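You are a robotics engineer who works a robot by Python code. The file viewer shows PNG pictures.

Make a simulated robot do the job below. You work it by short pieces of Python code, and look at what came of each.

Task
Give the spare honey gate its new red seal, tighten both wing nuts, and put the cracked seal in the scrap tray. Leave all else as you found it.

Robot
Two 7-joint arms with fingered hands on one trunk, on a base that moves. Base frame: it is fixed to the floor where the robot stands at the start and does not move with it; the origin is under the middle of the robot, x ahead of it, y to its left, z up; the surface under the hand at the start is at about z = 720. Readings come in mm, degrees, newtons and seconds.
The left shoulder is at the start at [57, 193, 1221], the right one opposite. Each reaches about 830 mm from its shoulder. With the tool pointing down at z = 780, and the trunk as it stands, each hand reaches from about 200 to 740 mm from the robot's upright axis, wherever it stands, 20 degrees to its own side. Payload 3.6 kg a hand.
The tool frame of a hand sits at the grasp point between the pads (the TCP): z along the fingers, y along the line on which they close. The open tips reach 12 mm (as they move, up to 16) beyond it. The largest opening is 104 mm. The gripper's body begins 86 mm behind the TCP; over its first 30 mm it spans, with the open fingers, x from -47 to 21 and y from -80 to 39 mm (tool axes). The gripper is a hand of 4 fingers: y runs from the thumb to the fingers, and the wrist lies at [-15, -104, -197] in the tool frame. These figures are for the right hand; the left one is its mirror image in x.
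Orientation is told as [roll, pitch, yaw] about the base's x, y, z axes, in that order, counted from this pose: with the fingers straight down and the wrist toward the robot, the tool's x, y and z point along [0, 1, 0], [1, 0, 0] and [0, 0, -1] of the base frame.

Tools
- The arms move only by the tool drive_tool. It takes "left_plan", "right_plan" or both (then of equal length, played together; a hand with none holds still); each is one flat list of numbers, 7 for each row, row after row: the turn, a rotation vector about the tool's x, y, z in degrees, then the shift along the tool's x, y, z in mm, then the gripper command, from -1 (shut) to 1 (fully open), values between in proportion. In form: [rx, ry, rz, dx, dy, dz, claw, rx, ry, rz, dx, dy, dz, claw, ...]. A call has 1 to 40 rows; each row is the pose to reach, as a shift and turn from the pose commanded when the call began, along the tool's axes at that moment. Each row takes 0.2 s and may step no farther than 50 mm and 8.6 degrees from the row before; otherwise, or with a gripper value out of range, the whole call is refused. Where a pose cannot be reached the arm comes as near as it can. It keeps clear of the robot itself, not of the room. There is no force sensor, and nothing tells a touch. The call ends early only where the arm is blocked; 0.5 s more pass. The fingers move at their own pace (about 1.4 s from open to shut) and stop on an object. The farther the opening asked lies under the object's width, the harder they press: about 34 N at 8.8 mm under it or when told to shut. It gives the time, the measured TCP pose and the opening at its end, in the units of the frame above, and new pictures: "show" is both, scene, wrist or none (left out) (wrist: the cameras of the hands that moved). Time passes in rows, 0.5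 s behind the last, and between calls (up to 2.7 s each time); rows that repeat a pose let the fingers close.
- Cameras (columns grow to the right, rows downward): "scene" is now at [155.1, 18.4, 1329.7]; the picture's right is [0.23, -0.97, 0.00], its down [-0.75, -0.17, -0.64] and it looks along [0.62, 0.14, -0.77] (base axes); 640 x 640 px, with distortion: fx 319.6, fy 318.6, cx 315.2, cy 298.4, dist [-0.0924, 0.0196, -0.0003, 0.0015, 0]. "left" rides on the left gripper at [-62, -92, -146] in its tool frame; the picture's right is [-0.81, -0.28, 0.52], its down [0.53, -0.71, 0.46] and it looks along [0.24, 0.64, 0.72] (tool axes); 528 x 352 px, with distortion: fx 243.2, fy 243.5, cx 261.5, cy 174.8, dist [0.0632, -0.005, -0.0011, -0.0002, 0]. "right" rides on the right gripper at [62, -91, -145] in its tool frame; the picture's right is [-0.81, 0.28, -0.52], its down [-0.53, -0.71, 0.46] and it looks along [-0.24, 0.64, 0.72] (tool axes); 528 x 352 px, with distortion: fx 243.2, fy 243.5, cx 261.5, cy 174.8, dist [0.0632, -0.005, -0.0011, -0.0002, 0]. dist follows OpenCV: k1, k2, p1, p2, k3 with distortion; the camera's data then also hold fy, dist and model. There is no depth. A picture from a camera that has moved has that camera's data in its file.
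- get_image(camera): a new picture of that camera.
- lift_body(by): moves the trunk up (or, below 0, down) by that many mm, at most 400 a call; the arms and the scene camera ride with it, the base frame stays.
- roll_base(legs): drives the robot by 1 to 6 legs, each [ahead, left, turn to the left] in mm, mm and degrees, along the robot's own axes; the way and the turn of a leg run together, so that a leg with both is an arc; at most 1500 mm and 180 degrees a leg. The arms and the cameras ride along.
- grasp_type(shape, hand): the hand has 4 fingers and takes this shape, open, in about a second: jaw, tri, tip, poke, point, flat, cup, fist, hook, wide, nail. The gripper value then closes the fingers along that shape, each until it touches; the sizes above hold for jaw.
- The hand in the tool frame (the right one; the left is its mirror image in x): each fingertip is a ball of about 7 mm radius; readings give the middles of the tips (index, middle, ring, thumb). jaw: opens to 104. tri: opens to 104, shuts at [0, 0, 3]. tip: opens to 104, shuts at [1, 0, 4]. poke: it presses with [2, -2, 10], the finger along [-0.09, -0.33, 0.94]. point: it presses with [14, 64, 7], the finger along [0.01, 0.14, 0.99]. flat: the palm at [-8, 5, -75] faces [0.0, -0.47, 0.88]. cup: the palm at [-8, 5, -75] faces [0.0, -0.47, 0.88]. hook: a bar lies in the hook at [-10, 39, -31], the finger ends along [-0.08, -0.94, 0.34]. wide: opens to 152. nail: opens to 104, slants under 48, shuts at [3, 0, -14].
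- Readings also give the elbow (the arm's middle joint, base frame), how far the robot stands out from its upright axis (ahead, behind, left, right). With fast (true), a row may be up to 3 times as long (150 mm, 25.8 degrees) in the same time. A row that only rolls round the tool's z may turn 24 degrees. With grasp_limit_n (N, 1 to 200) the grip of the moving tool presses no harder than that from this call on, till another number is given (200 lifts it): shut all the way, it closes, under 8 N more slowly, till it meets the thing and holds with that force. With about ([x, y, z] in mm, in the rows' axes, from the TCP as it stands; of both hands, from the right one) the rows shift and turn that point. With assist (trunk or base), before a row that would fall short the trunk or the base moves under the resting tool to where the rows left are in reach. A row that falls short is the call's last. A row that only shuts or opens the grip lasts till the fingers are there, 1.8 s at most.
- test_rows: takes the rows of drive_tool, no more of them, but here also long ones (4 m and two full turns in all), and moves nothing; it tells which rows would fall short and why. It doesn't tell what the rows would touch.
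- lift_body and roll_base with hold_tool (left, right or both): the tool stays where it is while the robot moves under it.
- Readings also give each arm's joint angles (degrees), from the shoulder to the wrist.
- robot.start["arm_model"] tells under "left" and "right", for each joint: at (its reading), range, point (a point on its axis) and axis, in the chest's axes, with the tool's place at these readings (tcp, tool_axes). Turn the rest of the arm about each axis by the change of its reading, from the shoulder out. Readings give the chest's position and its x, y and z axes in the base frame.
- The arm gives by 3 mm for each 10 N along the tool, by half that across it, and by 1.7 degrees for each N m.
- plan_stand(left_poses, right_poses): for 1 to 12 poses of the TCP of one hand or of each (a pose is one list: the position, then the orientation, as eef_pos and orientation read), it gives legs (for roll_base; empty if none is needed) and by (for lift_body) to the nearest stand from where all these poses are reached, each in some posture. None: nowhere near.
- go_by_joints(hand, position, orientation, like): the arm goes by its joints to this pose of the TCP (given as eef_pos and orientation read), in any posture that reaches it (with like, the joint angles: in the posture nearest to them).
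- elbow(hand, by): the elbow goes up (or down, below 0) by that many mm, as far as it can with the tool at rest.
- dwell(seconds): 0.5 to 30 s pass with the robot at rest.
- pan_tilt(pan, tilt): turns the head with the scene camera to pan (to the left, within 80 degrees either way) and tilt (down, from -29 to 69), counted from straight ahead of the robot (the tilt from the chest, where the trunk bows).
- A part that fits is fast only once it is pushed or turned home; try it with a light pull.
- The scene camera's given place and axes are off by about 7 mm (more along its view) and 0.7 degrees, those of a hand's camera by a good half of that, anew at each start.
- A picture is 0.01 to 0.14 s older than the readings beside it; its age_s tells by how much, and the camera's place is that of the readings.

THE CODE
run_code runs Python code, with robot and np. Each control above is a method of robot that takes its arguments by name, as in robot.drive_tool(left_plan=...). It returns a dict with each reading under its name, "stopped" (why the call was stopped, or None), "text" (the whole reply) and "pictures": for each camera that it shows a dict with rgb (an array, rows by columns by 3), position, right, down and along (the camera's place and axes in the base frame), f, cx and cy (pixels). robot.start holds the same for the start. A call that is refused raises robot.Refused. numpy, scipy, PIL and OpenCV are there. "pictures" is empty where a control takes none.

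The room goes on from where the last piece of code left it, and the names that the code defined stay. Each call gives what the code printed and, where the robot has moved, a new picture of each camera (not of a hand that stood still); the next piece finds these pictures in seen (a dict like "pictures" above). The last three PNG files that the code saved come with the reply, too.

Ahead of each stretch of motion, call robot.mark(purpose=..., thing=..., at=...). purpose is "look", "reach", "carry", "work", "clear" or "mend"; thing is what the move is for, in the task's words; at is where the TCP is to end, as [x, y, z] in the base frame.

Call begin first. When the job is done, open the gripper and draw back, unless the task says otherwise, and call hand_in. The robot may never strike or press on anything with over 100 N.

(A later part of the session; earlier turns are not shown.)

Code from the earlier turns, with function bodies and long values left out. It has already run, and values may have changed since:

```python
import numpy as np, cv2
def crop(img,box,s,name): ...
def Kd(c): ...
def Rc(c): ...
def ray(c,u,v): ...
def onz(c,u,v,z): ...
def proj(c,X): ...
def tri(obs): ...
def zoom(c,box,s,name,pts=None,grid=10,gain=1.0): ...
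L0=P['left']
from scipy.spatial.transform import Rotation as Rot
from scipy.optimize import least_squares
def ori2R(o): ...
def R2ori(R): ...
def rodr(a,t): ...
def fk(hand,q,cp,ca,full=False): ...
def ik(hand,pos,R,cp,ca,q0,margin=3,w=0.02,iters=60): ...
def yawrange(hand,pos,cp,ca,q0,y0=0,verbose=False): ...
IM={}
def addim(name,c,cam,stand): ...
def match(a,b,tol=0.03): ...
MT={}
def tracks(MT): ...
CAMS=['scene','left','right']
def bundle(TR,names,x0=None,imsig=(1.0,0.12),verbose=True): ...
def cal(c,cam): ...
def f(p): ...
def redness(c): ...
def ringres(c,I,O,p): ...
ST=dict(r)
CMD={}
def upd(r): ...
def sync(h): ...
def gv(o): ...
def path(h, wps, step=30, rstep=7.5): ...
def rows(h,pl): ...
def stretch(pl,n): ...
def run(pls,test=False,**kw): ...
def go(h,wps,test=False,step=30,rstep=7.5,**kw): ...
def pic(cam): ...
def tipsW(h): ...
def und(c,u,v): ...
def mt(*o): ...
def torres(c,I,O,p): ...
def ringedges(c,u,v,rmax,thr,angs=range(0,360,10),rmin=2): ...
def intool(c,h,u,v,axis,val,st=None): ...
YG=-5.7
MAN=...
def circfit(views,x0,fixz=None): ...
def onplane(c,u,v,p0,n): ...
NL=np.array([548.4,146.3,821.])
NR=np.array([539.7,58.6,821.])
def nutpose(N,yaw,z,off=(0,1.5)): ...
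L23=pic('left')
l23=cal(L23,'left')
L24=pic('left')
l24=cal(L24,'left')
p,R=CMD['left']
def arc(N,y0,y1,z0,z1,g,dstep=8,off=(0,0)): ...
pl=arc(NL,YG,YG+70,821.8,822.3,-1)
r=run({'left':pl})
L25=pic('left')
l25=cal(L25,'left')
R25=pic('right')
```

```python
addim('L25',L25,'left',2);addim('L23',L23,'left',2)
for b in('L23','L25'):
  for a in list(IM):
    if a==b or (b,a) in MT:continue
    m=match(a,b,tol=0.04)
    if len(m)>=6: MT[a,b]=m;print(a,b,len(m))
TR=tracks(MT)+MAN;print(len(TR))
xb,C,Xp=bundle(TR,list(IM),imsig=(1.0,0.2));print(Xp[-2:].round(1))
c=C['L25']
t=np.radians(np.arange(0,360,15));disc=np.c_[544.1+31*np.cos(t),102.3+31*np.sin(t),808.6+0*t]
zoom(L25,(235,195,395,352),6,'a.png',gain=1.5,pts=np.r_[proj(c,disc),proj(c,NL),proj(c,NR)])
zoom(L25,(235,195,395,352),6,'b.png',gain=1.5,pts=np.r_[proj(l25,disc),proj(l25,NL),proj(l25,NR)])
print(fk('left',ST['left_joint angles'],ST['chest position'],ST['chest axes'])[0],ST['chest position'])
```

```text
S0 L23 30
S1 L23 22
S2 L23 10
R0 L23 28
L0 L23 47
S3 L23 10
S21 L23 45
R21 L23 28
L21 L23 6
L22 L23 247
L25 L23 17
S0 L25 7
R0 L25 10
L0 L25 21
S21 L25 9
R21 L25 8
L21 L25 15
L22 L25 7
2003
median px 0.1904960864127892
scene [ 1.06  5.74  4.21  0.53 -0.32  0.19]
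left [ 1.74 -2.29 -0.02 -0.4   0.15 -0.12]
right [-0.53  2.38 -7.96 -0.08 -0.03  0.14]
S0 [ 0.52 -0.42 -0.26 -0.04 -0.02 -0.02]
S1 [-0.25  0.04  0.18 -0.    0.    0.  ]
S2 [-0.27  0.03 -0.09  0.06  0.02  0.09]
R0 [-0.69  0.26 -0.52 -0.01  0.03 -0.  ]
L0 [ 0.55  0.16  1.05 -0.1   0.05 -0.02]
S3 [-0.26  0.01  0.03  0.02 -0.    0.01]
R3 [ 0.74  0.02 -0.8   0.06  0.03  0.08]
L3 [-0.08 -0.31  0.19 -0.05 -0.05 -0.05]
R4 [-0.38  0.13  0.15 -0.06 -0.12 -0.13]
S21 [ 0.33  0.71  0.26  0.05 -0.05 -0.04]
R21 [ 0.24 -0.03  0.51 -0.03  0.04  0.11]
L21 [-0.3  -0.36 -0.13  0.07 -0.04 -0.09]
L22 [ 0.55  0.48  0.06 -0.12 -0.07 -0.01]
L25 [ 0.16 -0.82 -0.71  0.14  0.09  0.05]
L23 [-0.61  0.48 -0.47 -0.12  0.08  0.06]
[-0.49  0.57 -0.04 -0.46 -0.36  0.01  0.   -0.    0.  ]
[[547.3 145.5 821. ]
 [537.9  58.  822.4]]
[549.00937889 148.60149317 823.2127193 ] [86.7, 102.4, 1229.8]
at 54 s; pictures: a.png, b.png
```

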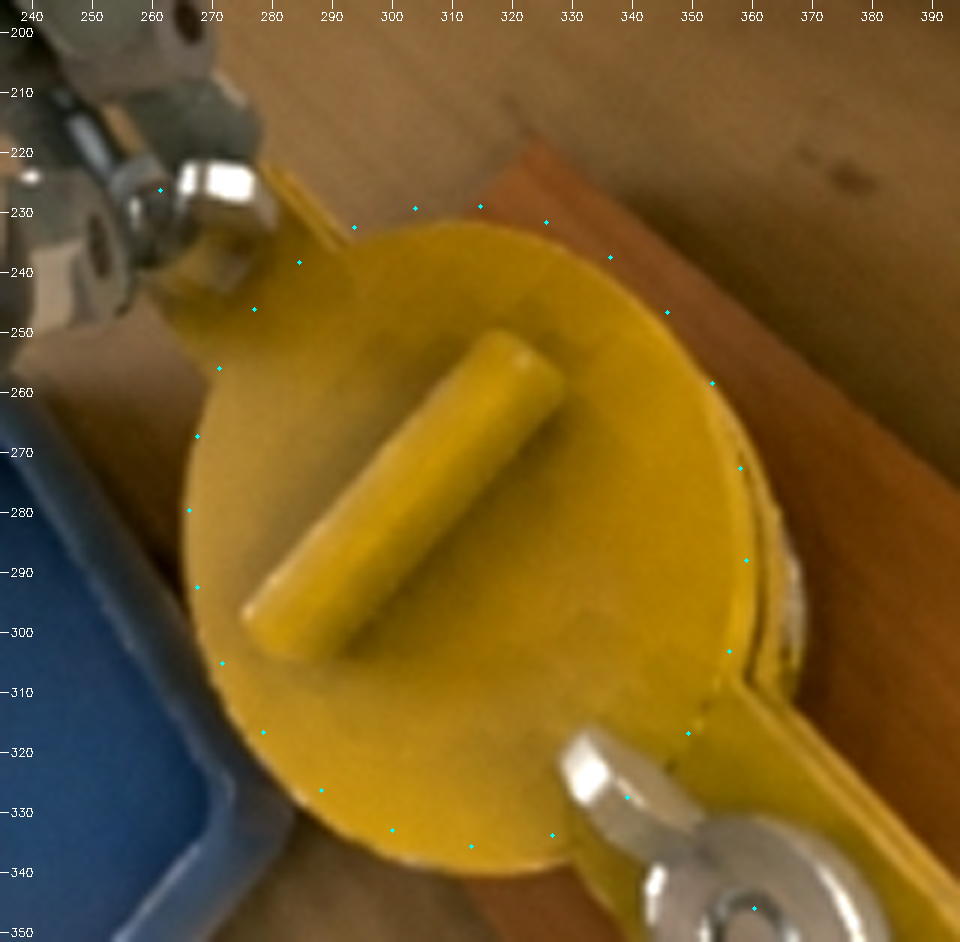

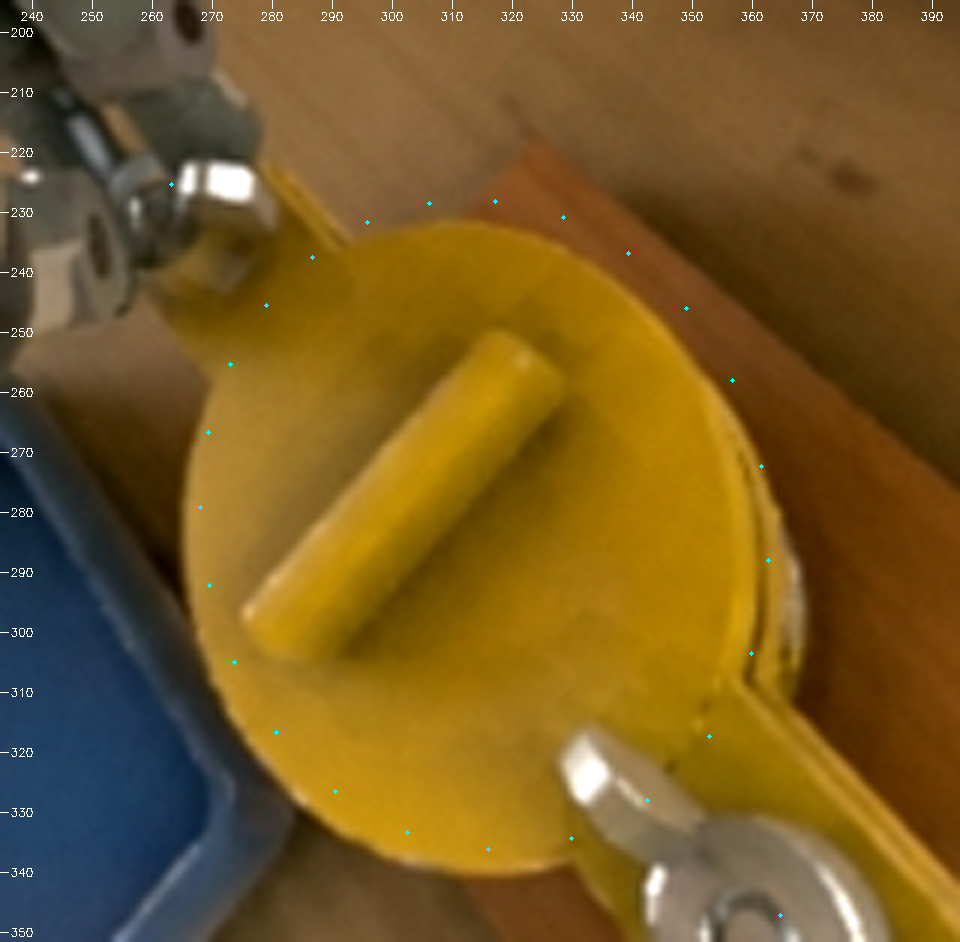

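```python
def bundle(TR,names,MANT=(),imsig=(0.8,0.15),verbose=True,ref=2,x0=None):
    nA=len(TR);TR=list(TR)+list(MANT)
    ni=len(names);idx={n:i for i,n in enumerate(names)}
    stands=sorted({IM[n]['stand'] for n in names})
    oi=np.array([idx[n] for t in TR for n,_ in t]);ot=np.array([k for k,t in enumerate(TR) for _ in t]);on=np.array([p for t in TR for _,p in t])
    ff=np.array([IM[n]['c']['f'] for n in names])[oi]
    Rs=np.array([Rc(IM[n]['c']) for n in names]);ps=np.array([IM[n]['c']['position'] for n in names],float)
    ci=np.array([CAMS.index(IM[n]['cam']) for n in names]);si=np.array([stands.index(IM[n]['stand']) for n in names])
    # reading noise turns about the TCP for hand cameras
    lever=np.array([[0,0,0] if IM[n]['cam']=='scene' else [0,35,177] for n in names],float)
    def poses(x):
        e=x[18:18+6*ni].reshape(ni,6);m=x[:18].reshape(3,6)[ci]+e
        R=Rot.from_rotvec(np.radians(m[:,3:])).as_matrix().transpose(0,2,1)@Rs
        p=ps+np.einsum('nji,nj->ni',Rs,m[:,:3]-np.cross(np.radians(e[:,3:]),lever))
        s=x[18+6*ni:].reshape(-1,3)[si];Z=Rot.from_euler('z',s[:,2:3],degrees=True).as_matrix()
        return R@Z.transpose(0,2,1),np.einsum('nij,nj->ni',Z,p)+np.c_[s[:,:2],np.zeros(ni)]
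    def resid(x):
        RR,PP=poses(x);R=RR[oi];p=PP[oi]
        w=np.einsum('nji,nj->ni',R,np.c_[on,np.ones(len(on))]);w/=np.linalg.norm(w,axis=1,keepdims=True)
        M=np.eye(3)-w[:,:,None]*w[:,None,:];g=np.ones(len(oi));Mp=np.einsum('nij,nj->ni',M,p)
        for _ in range(2):
            A=np.stack([np.bincount(ot,M[:,i,j]*g,len(TR)) for i in range(3) for j in range(3)],1).reshape(-1,3,3)
            b=np.stack([np.bincount(ot,Mp[:,i]*g,len(TR)) for i in range(3)],1)
            X=np.linalg.solve(A+1e-9*np.eye(3),b[...,None])[...,0]
            Y=np.einsum('nij,nj->ni',R,X[ot]-p);g=(ff/Y[:,2])**2
        return (Y[:,:2]/Y[:,2:]-on)*ff[:,None],X
    sig=np.r_[[4,4,6,.5,.5,.5],[2.5,2.5,3.5,.3,.3,.3]*2,([imsig[0]]*3+[imsig[1]]*3)*ni,np.concatenate([[.01,.01,.001] if s==ref else [3,3,.3] for s in stands])]
    x=np.zeros(len(sig))
    if x0 is not None: x[:18]=x0[:18]
    for it,sc in enumerate((4,2,1,.6,.6)):
        e=np.linalg.norm(resid(x)[0],axis=1);et=np.zeros(len(TR));np.maximum.at(et,ot,e)
        wt=1/(1+(et[ot]/sc)**2)*0.7;wt[ot>=nA]=1.0
        x=least_squares(lambda x:np.r_[(resid(x)[0]*wt[:,None]/0.4).ravel(),x/sig],x,x_scale=sig,max_nfev=4).x
    e,X=resid(x);en=np.linalg.norm(e,axis=1)
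    if verbose:
        print('median px',np.median(en).round(2),'manual',[en[ot==k].round(1).tolist() for k in range(nA,len(TR))][-6:])
        for i,c in enumerate(CAMS): print(c,x[6*i:6*i+6].round(2))
        for i,n in enumerate(names):
            if IM[n]['stand']==ref: print(n,x[18+6*i:][:6].round(2))
    RR,PP=poses(x);out={}
    for i,n in enumerate(names):
        c=dict(IM[n]['c']);c['position']=PP[i];c['right'],c['down'],c['along']=RR[i];out[n]=c
    return x,out,X
def cen(n,pp,z,r0=31):
    c=C[n];s=least_squares(lambda p:[np.linalg.norm(onz(c,*q,z)[:2]-p[:2])-p[2] for q in pp],[544,102,r0]);u=proj(c,[s.x[0],s.x[1],z])[0];print(n,s.x.round(1));return (n,u[0],u[1])
D={'L22':[(303,222),(307,207),(322,192),(340,186.7),(357,190.5),(378.5,226),(374,240),(362,252),(345,257.5),(327,255)],
 'L0':[(431.5,105),(440,93),(460,84),(480,81.3),(511,105),(500,119),(480,128.5),(460,130.5)],
 'R0':[(45,115.7),(60,118),(75,125.5),(83,138),(13,135),(20,147),(35,156.5),(52,160)],
 'L25':[(312,231.3),(328,235),(342,246),(352,261),(357.3,280),(357,298),(313,340.3),(297,336),(282,326),(270.5,307),(265.2,285),(266.5,267)]}
MAN=MAN[:5]+[mt(('L0',420.5,122),('R0',10.5,105.5),('S1',35.5,487),('S2',580.7,466.7),('S21',262.7,304),('L22',287,240.3),('L23',260.3,222.7)),
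       mt(('L0',525.5,69.5),('R0',86,153.5),('S0',341,311.7),('S1',92.5,454),('S2',627,530),('S21',309.2,302.7),('L22',383,187.3),('R21',156.5,81.7),('L25',359.3,350.7),('L23',370.5,157.7)),
       mt(*[cen(n,pp,808.6) for n,pp in D.items()])]
TR=tracks(MT)
xb,C,Xp=bundle(TR,list(IM),MAN,x0=xb);print(Xp[-3:].round(1))
MOUNT={c:xb[6*i:6*i+6] for i,c in enumerate(CAMS)}
c=C['L25']
for z in(828,831): print('wing top',onz(c,272,224.5,z).round(1),np.degrees(np.arctan2(*(onz(c,272,224.5,z)-Xp[-3])[1::-1])).round(0), 'ref right nut',(onz(c,332.5,323,z)-Xp[-2]).round(1))
print('hole now',onz(c,260.5,230,821.5))
print(tri([(c,272,224.5),(cal(R25,'right'),140,37)]))
```

```text
L22 [542.3 100.8  31.2]
L0 [543.7 101.3  30.8]
R0 [542.6 100.7  31.1]
L25 [542.3 101.8  31.1]
median px 0.19 manual [[0.6, 0.5, 0.1], [0.1, 0.0], [0.4, 0.2, 0.1], [0.2, 0.2, 0.2, 0.4, 0.7, 0.1, 0.2], [0.2, 1.1, 0.2, 0.4, 0.2, 0.2, 0.4, 1.8, 0.3, 0.3], [0.6, 0.7, 0.5, 0.4]]
scene [ 1.14  6.23  4.27  0.55 -0.29  0.18]
left [ 1.95 -2.1  -0.31 -0.4   0.24 -0.16]
right [-0.36  2.82 -8.13 -0.1  -0.    0.13]
S21 [ 0.29  0.43  0.14  0.02 -0.04 -0.05]
R21 [-0.03  0.24  0.67  0.01  0.08  0.08]
L21 [-0.29 -0.56 -0.16  0.08 -0.03 -0.07]
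L22 [ 0.39  0.64  0.23 -0.05 -0.06 -0.01]
L25 [ 0.04 -0.64 -0.49  0.08  0.1   0.02]
L23 [-0.32  0.42 -0.39 -0.1   0.08  0.05]
[[546.6 144.8 821.3]
 [537.5  57.3 822.2]
 [542.  100.6 809.4]]
wing top [554.7 134.2 828. ] -53.0 ref right nut [ 0.9 13.7  5.8]
wing top [554.9 132.2 831. ] -56.0 ref right nut [ 1.5 13.   8.8]
hole now [545.59820697 143.71403761 821.5       ]
(array([554.6, 133.6, 829.7]), [0.4, 0.4])
at 54 s; pictures: none, as the robot has not moved
```

```python
NL=np.array([546.5,144.7,821.3]);NR=np.array([537.5,57.3,821.5])
def regrip(h,N,y0,y1,z0,z1,zup=24,op=31,dstep=20):
    g=gv(op);p,R=CMD[h]
    pl=[(p,R,g)]
    pa,_=nutpose(N,y0,z0+zup*.45,(0,0));pb,_=nutpose(N,y0,z0+zup,(0,0))
    pl+=[(pa,R,g),(pb,R,g)]
    pl+=arc(N,y0,y1,z0+zup,z0+zup,g,dstep)
    pe,Re=nutpose(N,y1,z1,(0,0))
    pl+=[(pe+[0,0,(z0+zup-z1)*f],Re,g) for f in(.75,.4,.15,0)]
    return pl
def nutview(h,N,name,box=None,extra=None):
    c=pic(h);cc=cal(c,h)
    box=box or((215,175,325,275) if h=='left' else (200,175,310,275))
    pts=np.r_[proj(cc,tipsW(h)),proj(cc,N)]
    if extra is not None: pts=np.r_[pts,proj(cc,extra)]
    zoom(c,box,9,name,gain=1.5,pts=pts);return c,cc
ya=YG+41-180
pl=regrip('left',NL,YG+70,ya,822.3,822.2)
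run({'left':pl},test=True)
```

```text
left hand would fall short: row 13, 14, 15, 16, 17, 18 (row 13: the arm would meet the robot's body; short by 0.0 mm and 153.0 degrees; another posture of the arm reaches the last pose; with assist the robot looks for a place from which the rows are in reach)
left fingertips at the last pose, as now bent (base frame): [[540.0, 151.0, 819.0], [546.0, 135.0, 818.0], [564.0, 127.0, 888.0], [556.0, 139.0, 822.0]]
at 54 s; pictures: scene
```

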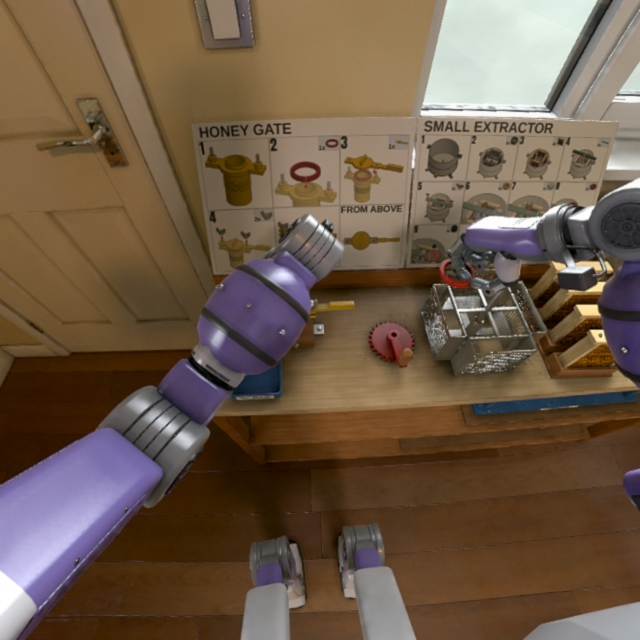

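```python
def rows(h,pl):
    p0,Rr=CMD[h];o=[];prev=np.zeros(3)
    for p,R,g in pl:
        rv=np.degrees(Rot.from_matrix(Rr.T@R).as_rotvec());n=np.linalg.norm(rv)
        if n>1e-6:
            alt=rv*(n-360)/n
            if np.linalg.norm(alt-prev)<np.linalg.norm(rv-prev): rv=alt
        prev=rv
        o+=list(rv)+list(Rr.T@(p-p0))+[float(np.clip(g,-1,1))]
    return [float(x) for x in o]
print(np.round(rows('left',pl),1).reshape(-1,7))
t=run({'left':pl},test=True)
```

```text
[[ 0.00e+00  0.00e+00  0.00e+00  0.00e+00  0.00e+00  0.00e+00 -4.00e-01]
 [ 0.00e+00  0.00e+00  0.00e+00  1.00e+00 -2.30e+00 -1.08e+01 -4.00e-01]
 [ 0.00e+00  0.00e+00  0.00e+00  1.00e+00 -2.30e+00 -2.40e+01 -4.00e-01]
 [ 0.00e+00  0.00e+00  1.90e+01  1.00e+00 -2.30e+00 -2.40e+01 -4.00e-01]
 [ 0.00e+00  0.00e+00  3.80e+01  1.00e+00 -2.30e+00 -2.40e+01 -4.00e-01]
 [ 0.00e+00  0.00e+00  5.70e+01  1.00e+00 -2.30e+00 -2.40e+01 -4.00e-01]
 [ 0.00e+00  0.00e+00  7.60e+01  1.00e+00 -2.30e+00 -2.40e+01 -4.00e-01]
 [ 0.00e+00  0.00e+00  9.50e+01  1.00e+00 -2.30e+00 -2.40e+01 -4.00e-01]
 [ 0.00e+00  0.00e+00  1.14e+02  1.00e+00 -2.30e+00 -2.40e+01 -4.00e-01]
 [ 0.00e+00  0.00e+00  1.33e+02  1.00e+00 -2.30e+00 -2.40e+01 -4.00e-01]
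 [ 0.00e+00  0.00e+00  1.52e+02  1.00e+00 -2.30e+00 -2.40e+01 -4.00e-01]
 [ 0.00e+00  0.00e+00  1.71e+02  1.00e+00 -2.30e+00 -2.40e+01 -4.00e-01]
 [ 0.00e+00  0.00e+00  1.90e+02  1.00e+00 -2.30e+00 -2.40e+01 -4.00e-01]
 [ 0.00e+00  0.00e+00  2.09e+02  1.00e+00 -2.30e+00 -2.40e+01 -4.00e-01]
 [ 0.00e+00  0.00e+00  2.09e+02  1.00e+00 -2.30e+00 -1.80e+01 -4.00e-01]
 [ 0.00e+00  0.00e+00  2.09e+02  1.00e+00 -2.30e+00 -9.50e+00 -4.00e-01]
 [ 0.00e+00  0.00e+00  2.09e+02  1.00e+00 -2.30e+00 -3.50e+00 -4.00e-01]
 [ 0.00e+00  0.00e+00  2.09e+02  1.00e+00 -2.30e+00  1.00e-01 -4.00e-01]]
every row is in reach
left fingertips at the last pose, as now bent (base frame): [[540.0, 151.0, 819.0], [546.0, 135.0, 818.0], [564.0, 127.0, 888.0], [556.0, 139.0, 822.0]]
at 54 s; pictures: scene
```

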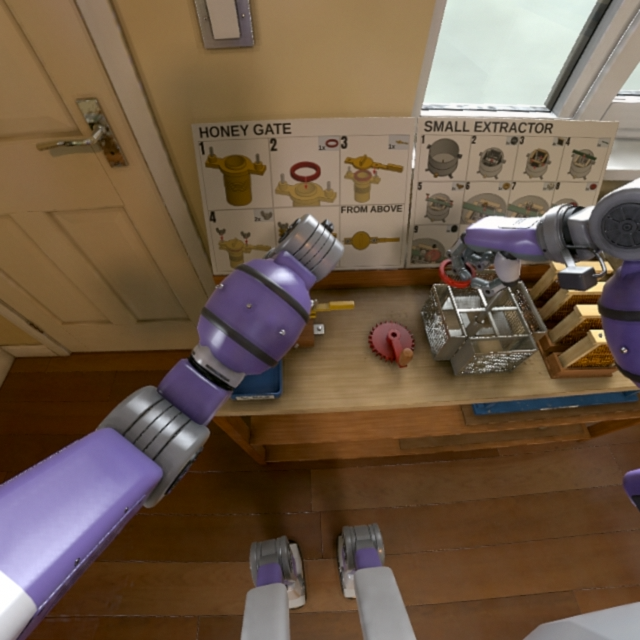

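```python
r=run({'left':pl[:14]})
print(r['left_fingertips'],r['time_s'],r['left_elbow'])
def wings(N,ang,zt=831,r=13.3):
    d=np.array([-np.sin(np.radians(ang)),np.cos(np.radians(ang)),0]);return np.array([[*(N+d*r)[:2],zt],[*(N-d*r)[:2],zt]])
L26,l26=nutview('left',NL,'a.png',extra=wings(NL,YG+41))
```

```text
left [546.1, 145.1, 846.8] [0.1, 0.0, -144.9] open 30.8 err [-0.4  0.4  0.5] q [84.1, 9.7, -61.4, 47.3, 88.1, -100.4, -111.2]
[[-9.2, 22.6, 3.7], [8.2, 23.4, 3.9], [24.9, -7.5, -54.3], [0.0, -23.7, 2.6]] 59.0 [383.9, 323.3, 1081.7]
at 59 s; pictures: scene, left, a.png
```

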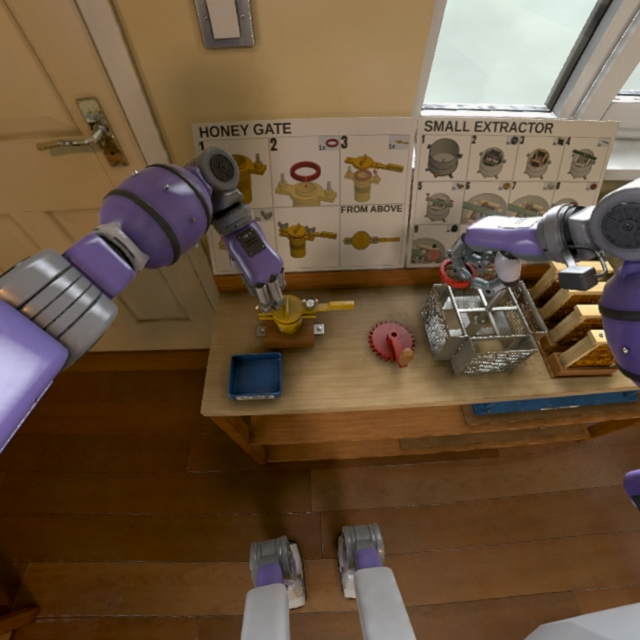

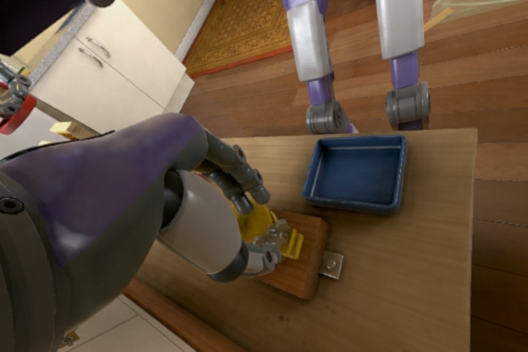

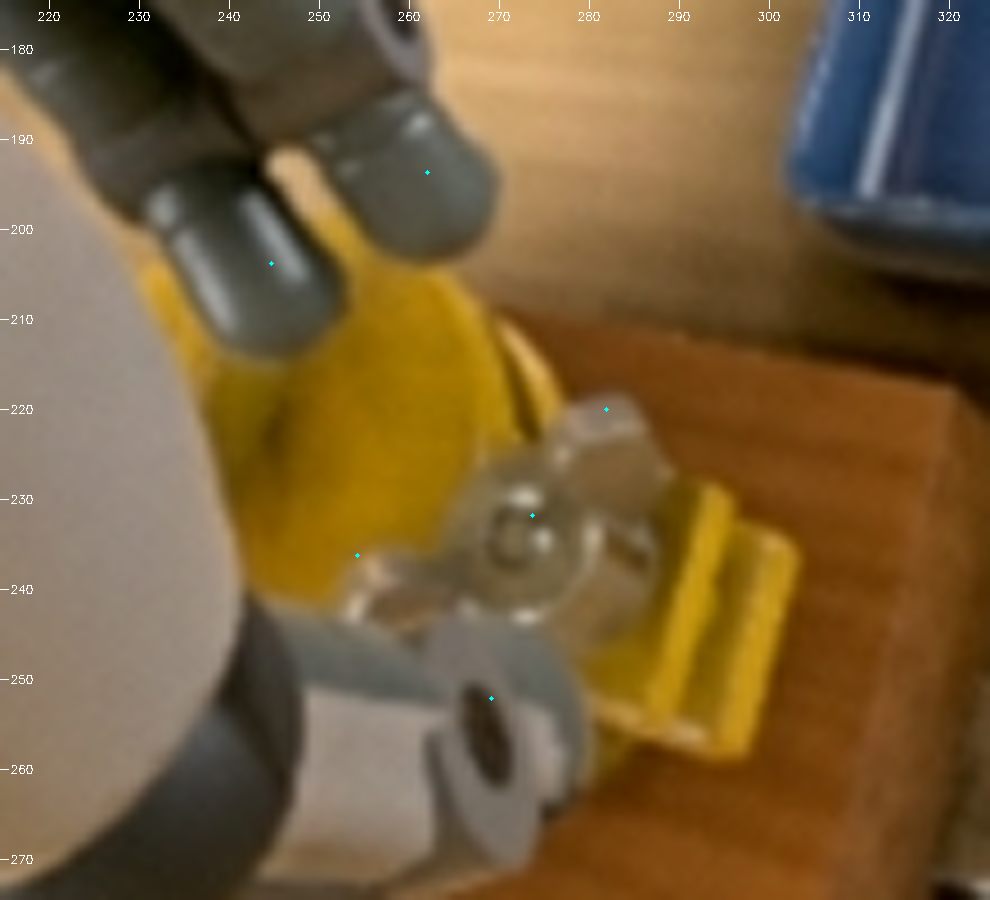

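```python
print(onz(l26,272.3,234,821.5))
addim('L26',L26,'left',2)
MAN[5]=MAN[5]+mt(('L26',272.3,234))
zoom(L26,(285,120,425,300),6,'a.png',gain=1.5)
zoom(L23,(270,230,420,352),6,'b.png',gain=1.5)
zoom(L0,(385,130,528,310),6,'c.png',gain=1.3)
```

```text
[548.50802223 144.06242914 821.5       ]
at 59 s; pictures: a.png, b.png, c.png
```

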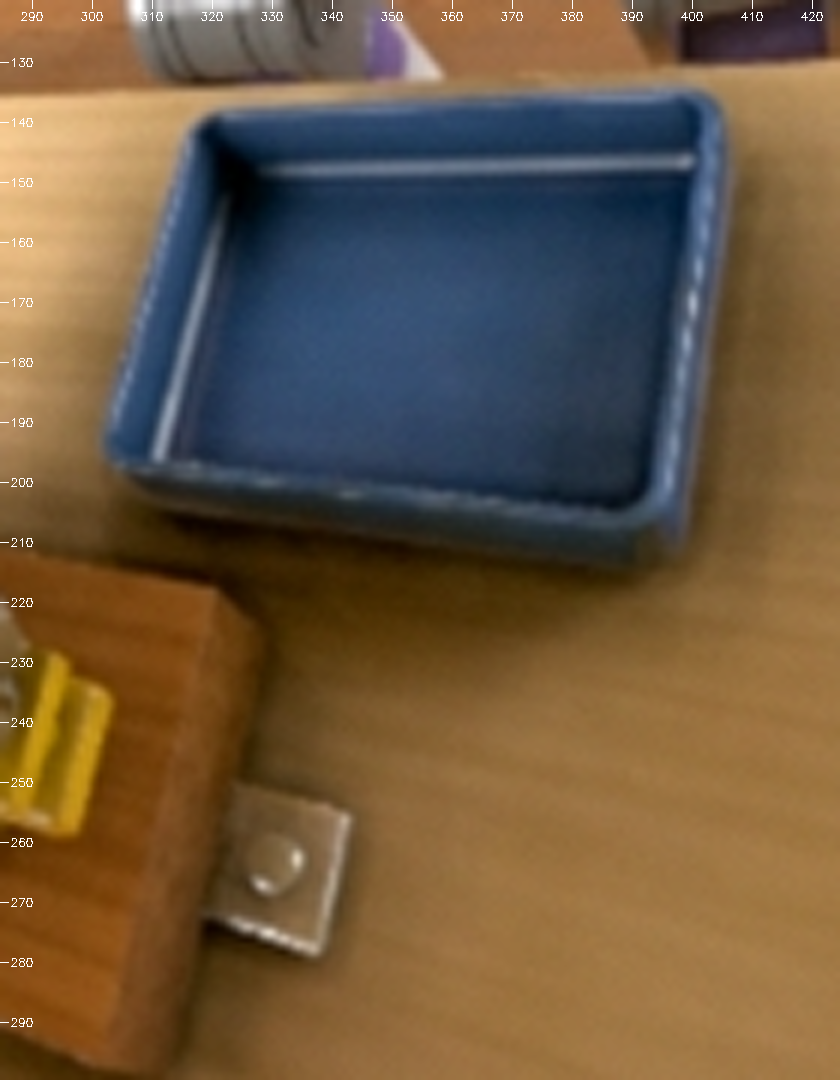

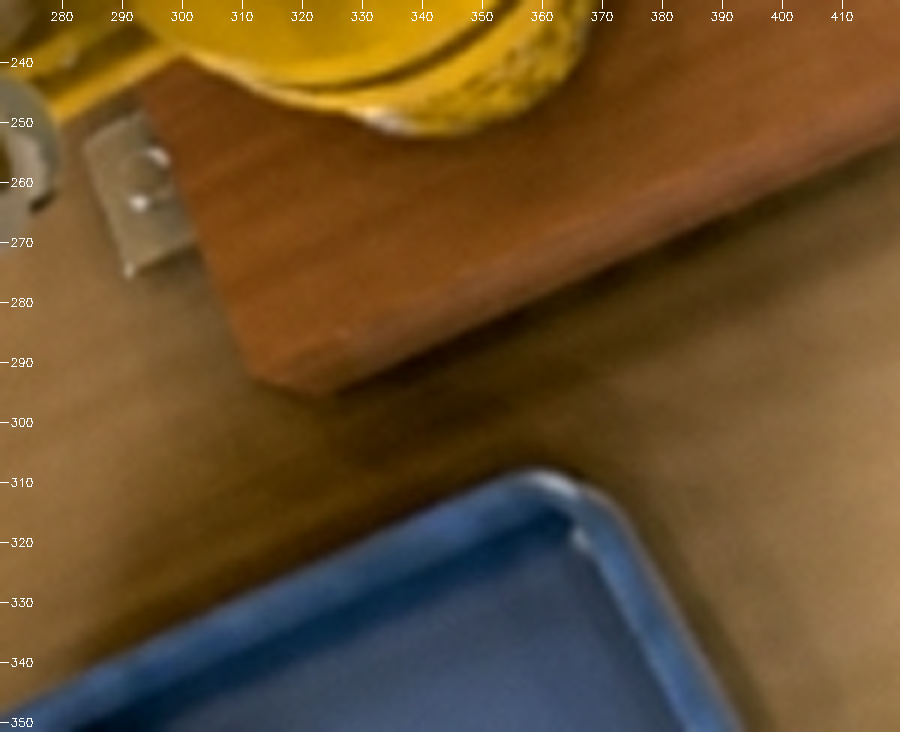

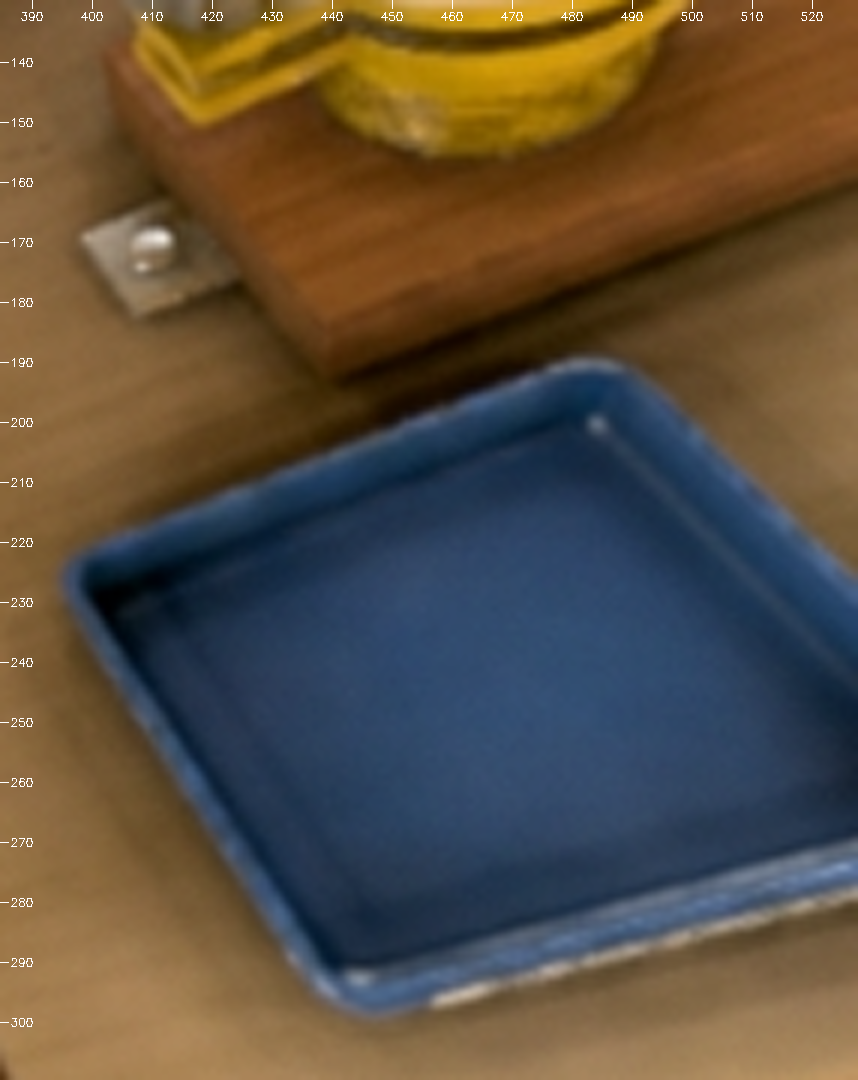

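```python
MAN+=[mt(('L26',343.3,255.5),('L23',291,275.7),('L0',407.5,183)),
      mt(('L26',338,279),('L23',283.3,254),('L0',398,169.5)),
      mt(('L26',321,217.7),('L23',311.7,292.3))]
xb,C,Xp=bundle(TR,list(IM),MAN,x0=xb);print(Xp[-6:].round(1))
MOUNT={c:xb[6*i:6*i+6] for i,c in enumerate(CAMS)}
for n,u,v in(('L22',287,240.3),('L23',260.3,222.7),('L25',260.5,230),('L26',272.3,234)): print(n,onz(cal(IM[n]['c'],'left'),u,v,821.5).round(1))
```

```text
median px 0.19 manual [[0.2, 0.2, 0.1, 0.4, 0.7, 0.1, 0.2, 0.1], [0.1, 1.1, 0.3, 0.4, 0.2, 0.2, 0.3, 1.8, 0.3, 0.3], [0.6, 0.8, 0.5, 0.4], [0.2, 0.3, 0.5], [0.3, 0.2, 0.3], [0.2, 0.2]]
scene [ 1.27  6.17  4.25  0.58 -0.26  0.21]
left [ 2.27 -2.52 -0.18 -0.3   0.22 -0.18]
right [ 0.08  2.87 -8.11 -0.08  0.04  0.16]
S21 [ 0.26  0.35  0.25  0.03 -0.05 -0.05]
R21 [-0.04  0.29  0.69  0.    0.08  0.07]
L21 [-0.33 -0.57 -0.08  0.08 -0.06 -0.07]
L22 [ 0.1   0.64  0.28 -0.05 -0.05  0.  ]
L25 [ 0.36 -0.41 -1.01  0.07  0.12  0.02]
L23 [-0.58  0.39 -0.31 -0.09  0.09  0.05]
L26 [ 0.32 -0.38  0.16  0.03  0.   -0.07]
[[547.2 144.4 821.5]
 [538.2  56.9 822.4]
 [542.7 100.2 809.6]
 [537.8 173.6 721.8]
 [561.5 170.9 722.3]
 [507.9 154.1 748.7]]
L22 [547.8 144.2 821.5]
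L23 [547.1 143.6 821.5]
L25 [545.9 143.7 821.5]
L26 [547.7 144.2 821.5]
at 59 s; pictures: none, as the robot has not moved
```

```python
NL=np.array([547.2,144.2,821.5]);NR=np.array([538.2,56.9,821.8])
p,R=nutpose(NL,ya,822,(0,0));g=gv(31)
pl=[(p+[0,0,d],R,g) for d in(17,9,3.5,0)]+[(p,R,-1.0)]*2
r=run({'left':pl},grasp_limit_n=18);print(r['left_fingertips'],r['time_s'])
L27,l27=nutview('left',NL,'a.png',extra=wings(NL,ya))
r=run({'left':arc(NL,ya,ya+95,822,822.8,-1,dstep=9.5)});print(r['left_fingertips'],r['time_s'])
L28,l28=nutview('left',NL,'b.png',extra=wings(NL,ya+95))
```

```text
left [547.7, 144.4, 822.0] [0.0, 0.1, -144.8] open 5.0 err [0.5 0.2 0. ] q [83.3, 7.5, -62.0, 41.6, 86.6, -98.4, -115.3]
[[-8.6, 7.7, 3.7], [10.1, 8.9, 2.9], [24.6, -7.3, -62.5], [1.2, -12.3, 2.6]] 61.9
left [546.0, 144.4, 821.4] [0.0, -0.6, -49.3] open 4.5 err [-1.2  0.2 -1.4] q [58.0, 30.5, -50.8, 98.1, 46.5, -60.4, -1.8]
[[-9.7, 7.8, 3.6], [10.4, 7.9, 2.0], [24.3, -4.3, -66.0], [1.2, -12.3, 2.6]] 64.4
at 64 s; pictures: scene, left, a.png, b.png
```

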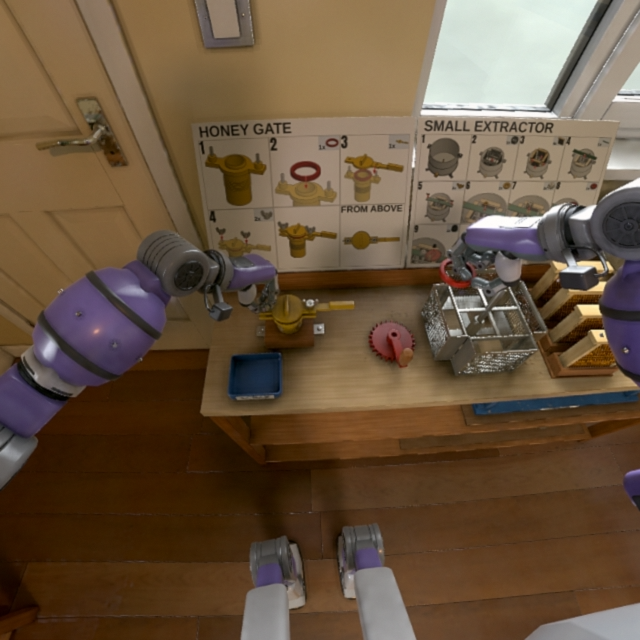

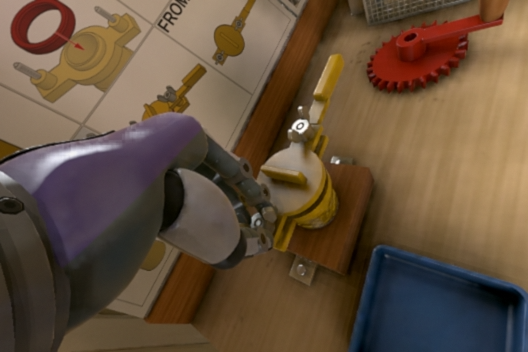

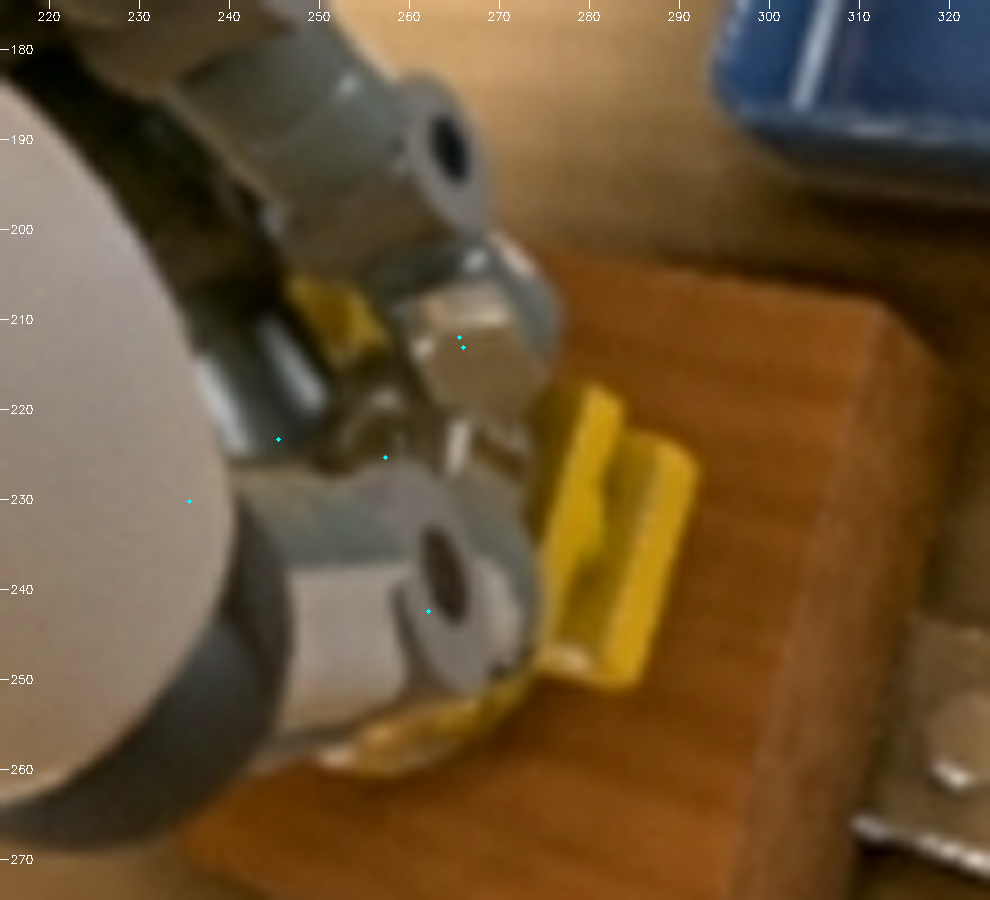

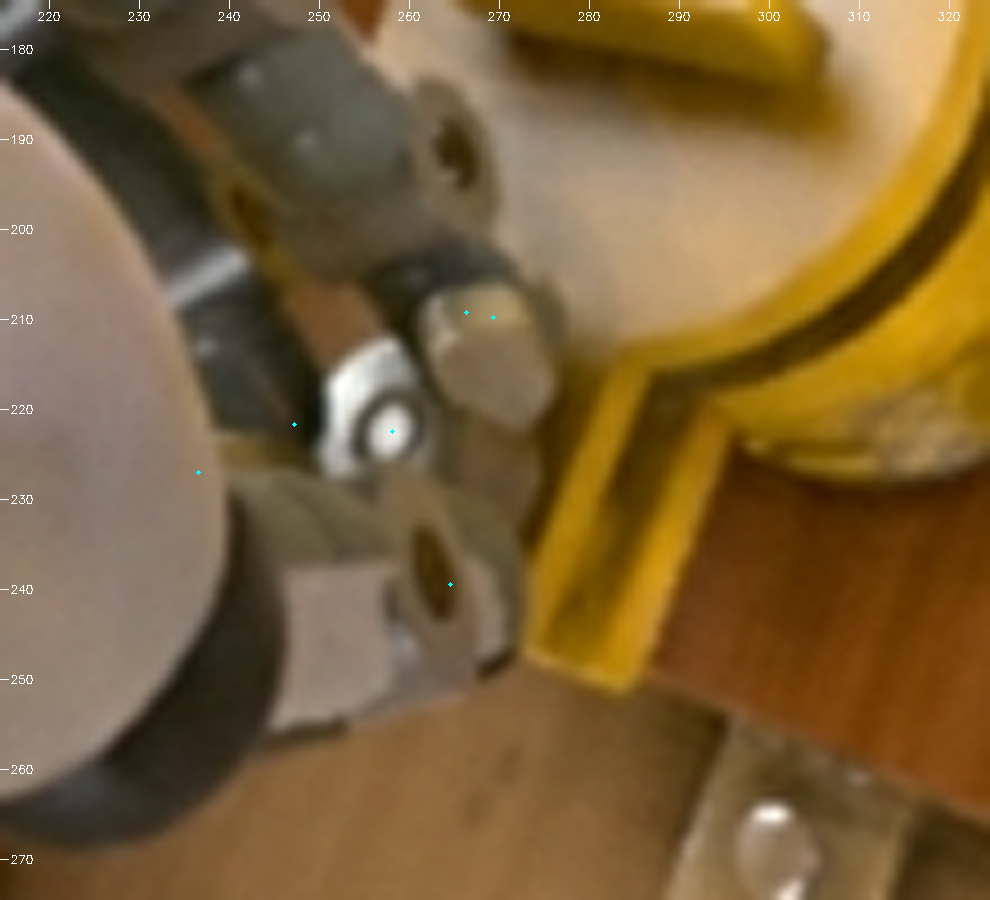

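```python
r=run({'left':arc(NL,ya+95,ya+200,822.8,823.8,-1,dstep=10.5)});print(r['left_fingertips'],r['time_s'])
L29,l29=nutview('left',NL,'a.png',extra=wings(NL,ya+200))
R29=pic('right');zoom(R29,(100,5,180,100),10,'b.png',gain=1.5)
```

```text
left [544.9, 143.9, 824.1] [-0.2, -0.3, 55.5] open 4.2 err [-2.3 -0.3  0.3] q [52.1, -1.6, -44.1, 86.2, -20.0, -111.4, 88.8]
[[-9.8, 6.0, 2.9], [8.4, 7.9, 3.1], [24.3, -4.3, -66.0], [4.1, -11.5, 1.8]] 67.0
at 67 s; pictures: scene, left, a.png, b.png
```

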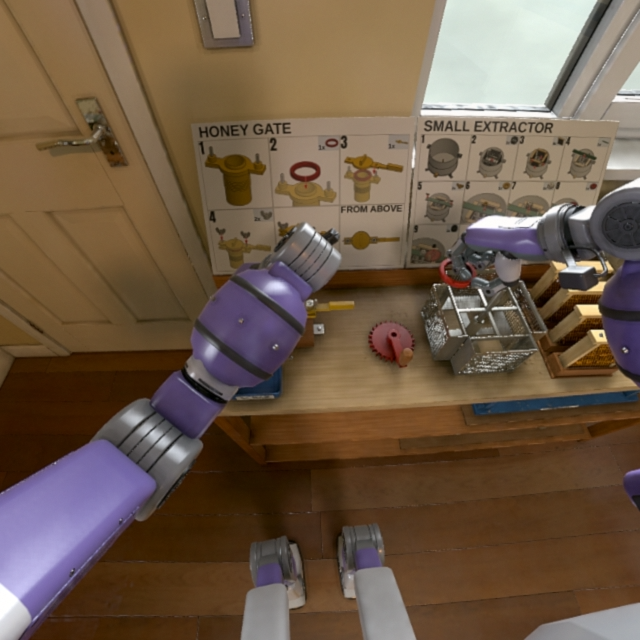

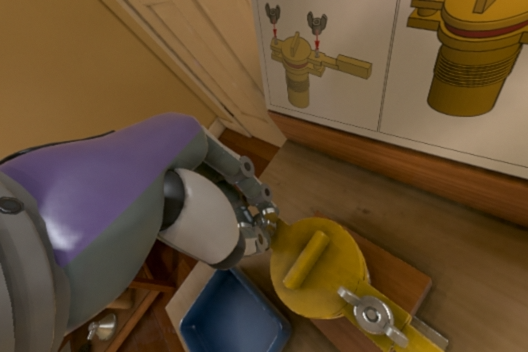

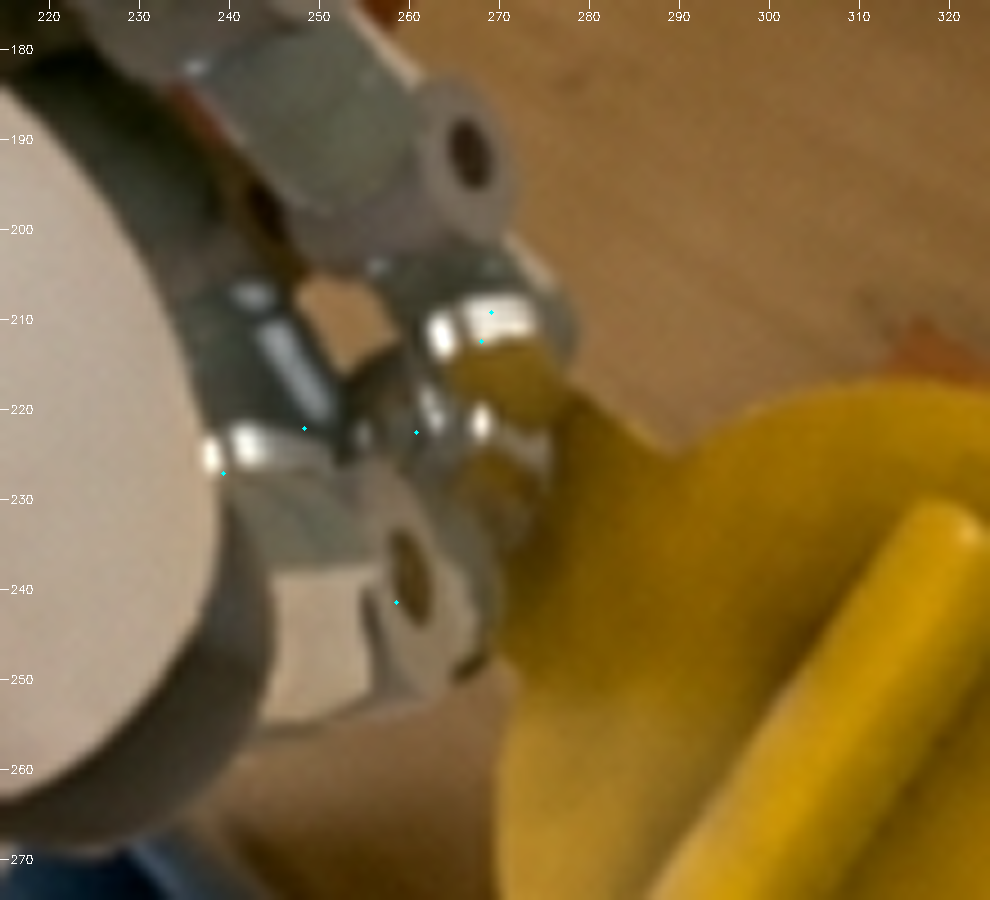

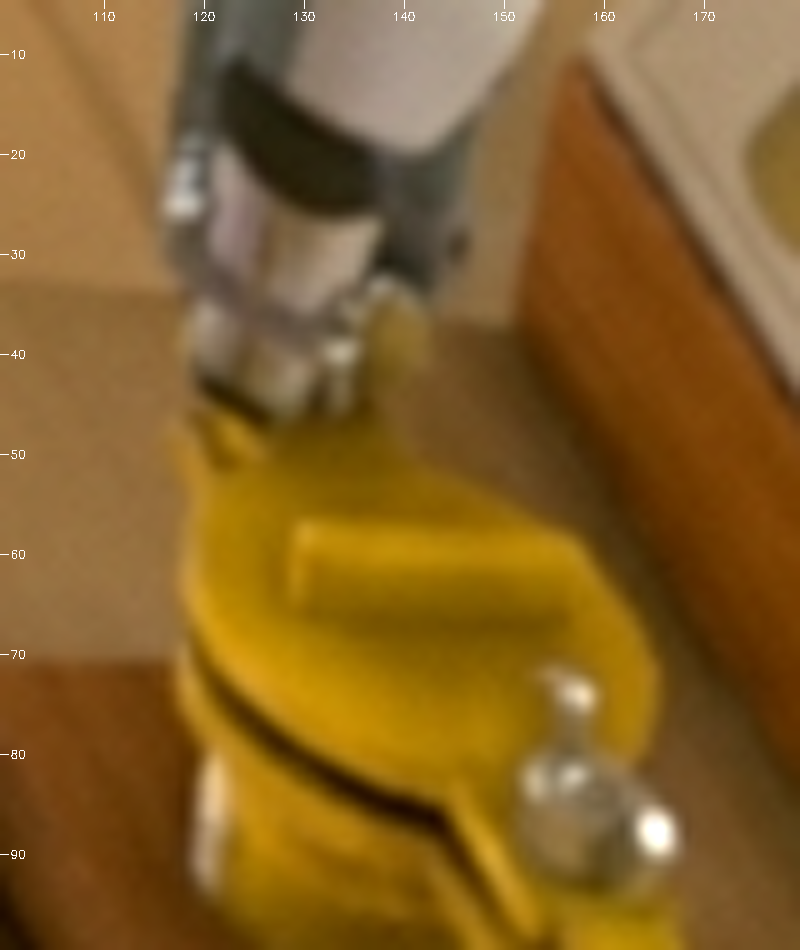

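```python
yb=ya+200
NLc=np.array([546.8,144.1,821.5])
pl=regrip('left',NLc,yb,yb-180,823.8,823.5,zup=23)
pl+=[(pl[-1][0],pl[-1][1],-1.0)]*2
r=run({'left':pl});print(r['left_fingertips'],r['time_s'])
L30,l30=nutview('left',NL,'a.png',extra=wings(NL,yb))
if 2<r['left_opening']<9:
    pl=arc(NLc,yb-180,yb,823.5,825.5,-1,dstep=12)
    pl+=[(pl[-1][0]+[0,0,3.5],pl[-1][1],-1.0)]
    r=run({'left':pl});print(r['left_fingertips'],r['time_s'])
    L31,l31=nutview('left',NL,'b.png',extra=wings(NL,yb))
    R31=pic('right');zoom(R31,(100,5,180,100),10,'c.png',gain=1.5)
```

```text
left [547.1, 145.0, 823.2] [0.3, -0.1, -124.6] open 8.3 err [ 0.3  0.9 -0.3] q [78.5, 16.5, -59.9, 57.3, 89.7, -87.7, -93.6]
[[-8.6, 6.7, 4.7], [8.4, 10.0, 4.5], [25.1, -6.8, -58.5], [-0.9, -13.0, 1.6]] 73.4
left [548.0, 143.2, 826.8] [-0.6, -0.2, 55.7] open 4.0 err [ 1.2 -0.9 -2.2] q [53.7, -0.2, -46.1, 86.8, -16.9, -112.5, 91.0]
[[-10.7, 6.0, 4.0], [11.6, 7.0, 3.4], [25.9, -4.7, -66.1], [-2.3, -10.6, 2.1]] 77.1
at 77 s; pictures: scene, left, a.png, b.png, c.png
```

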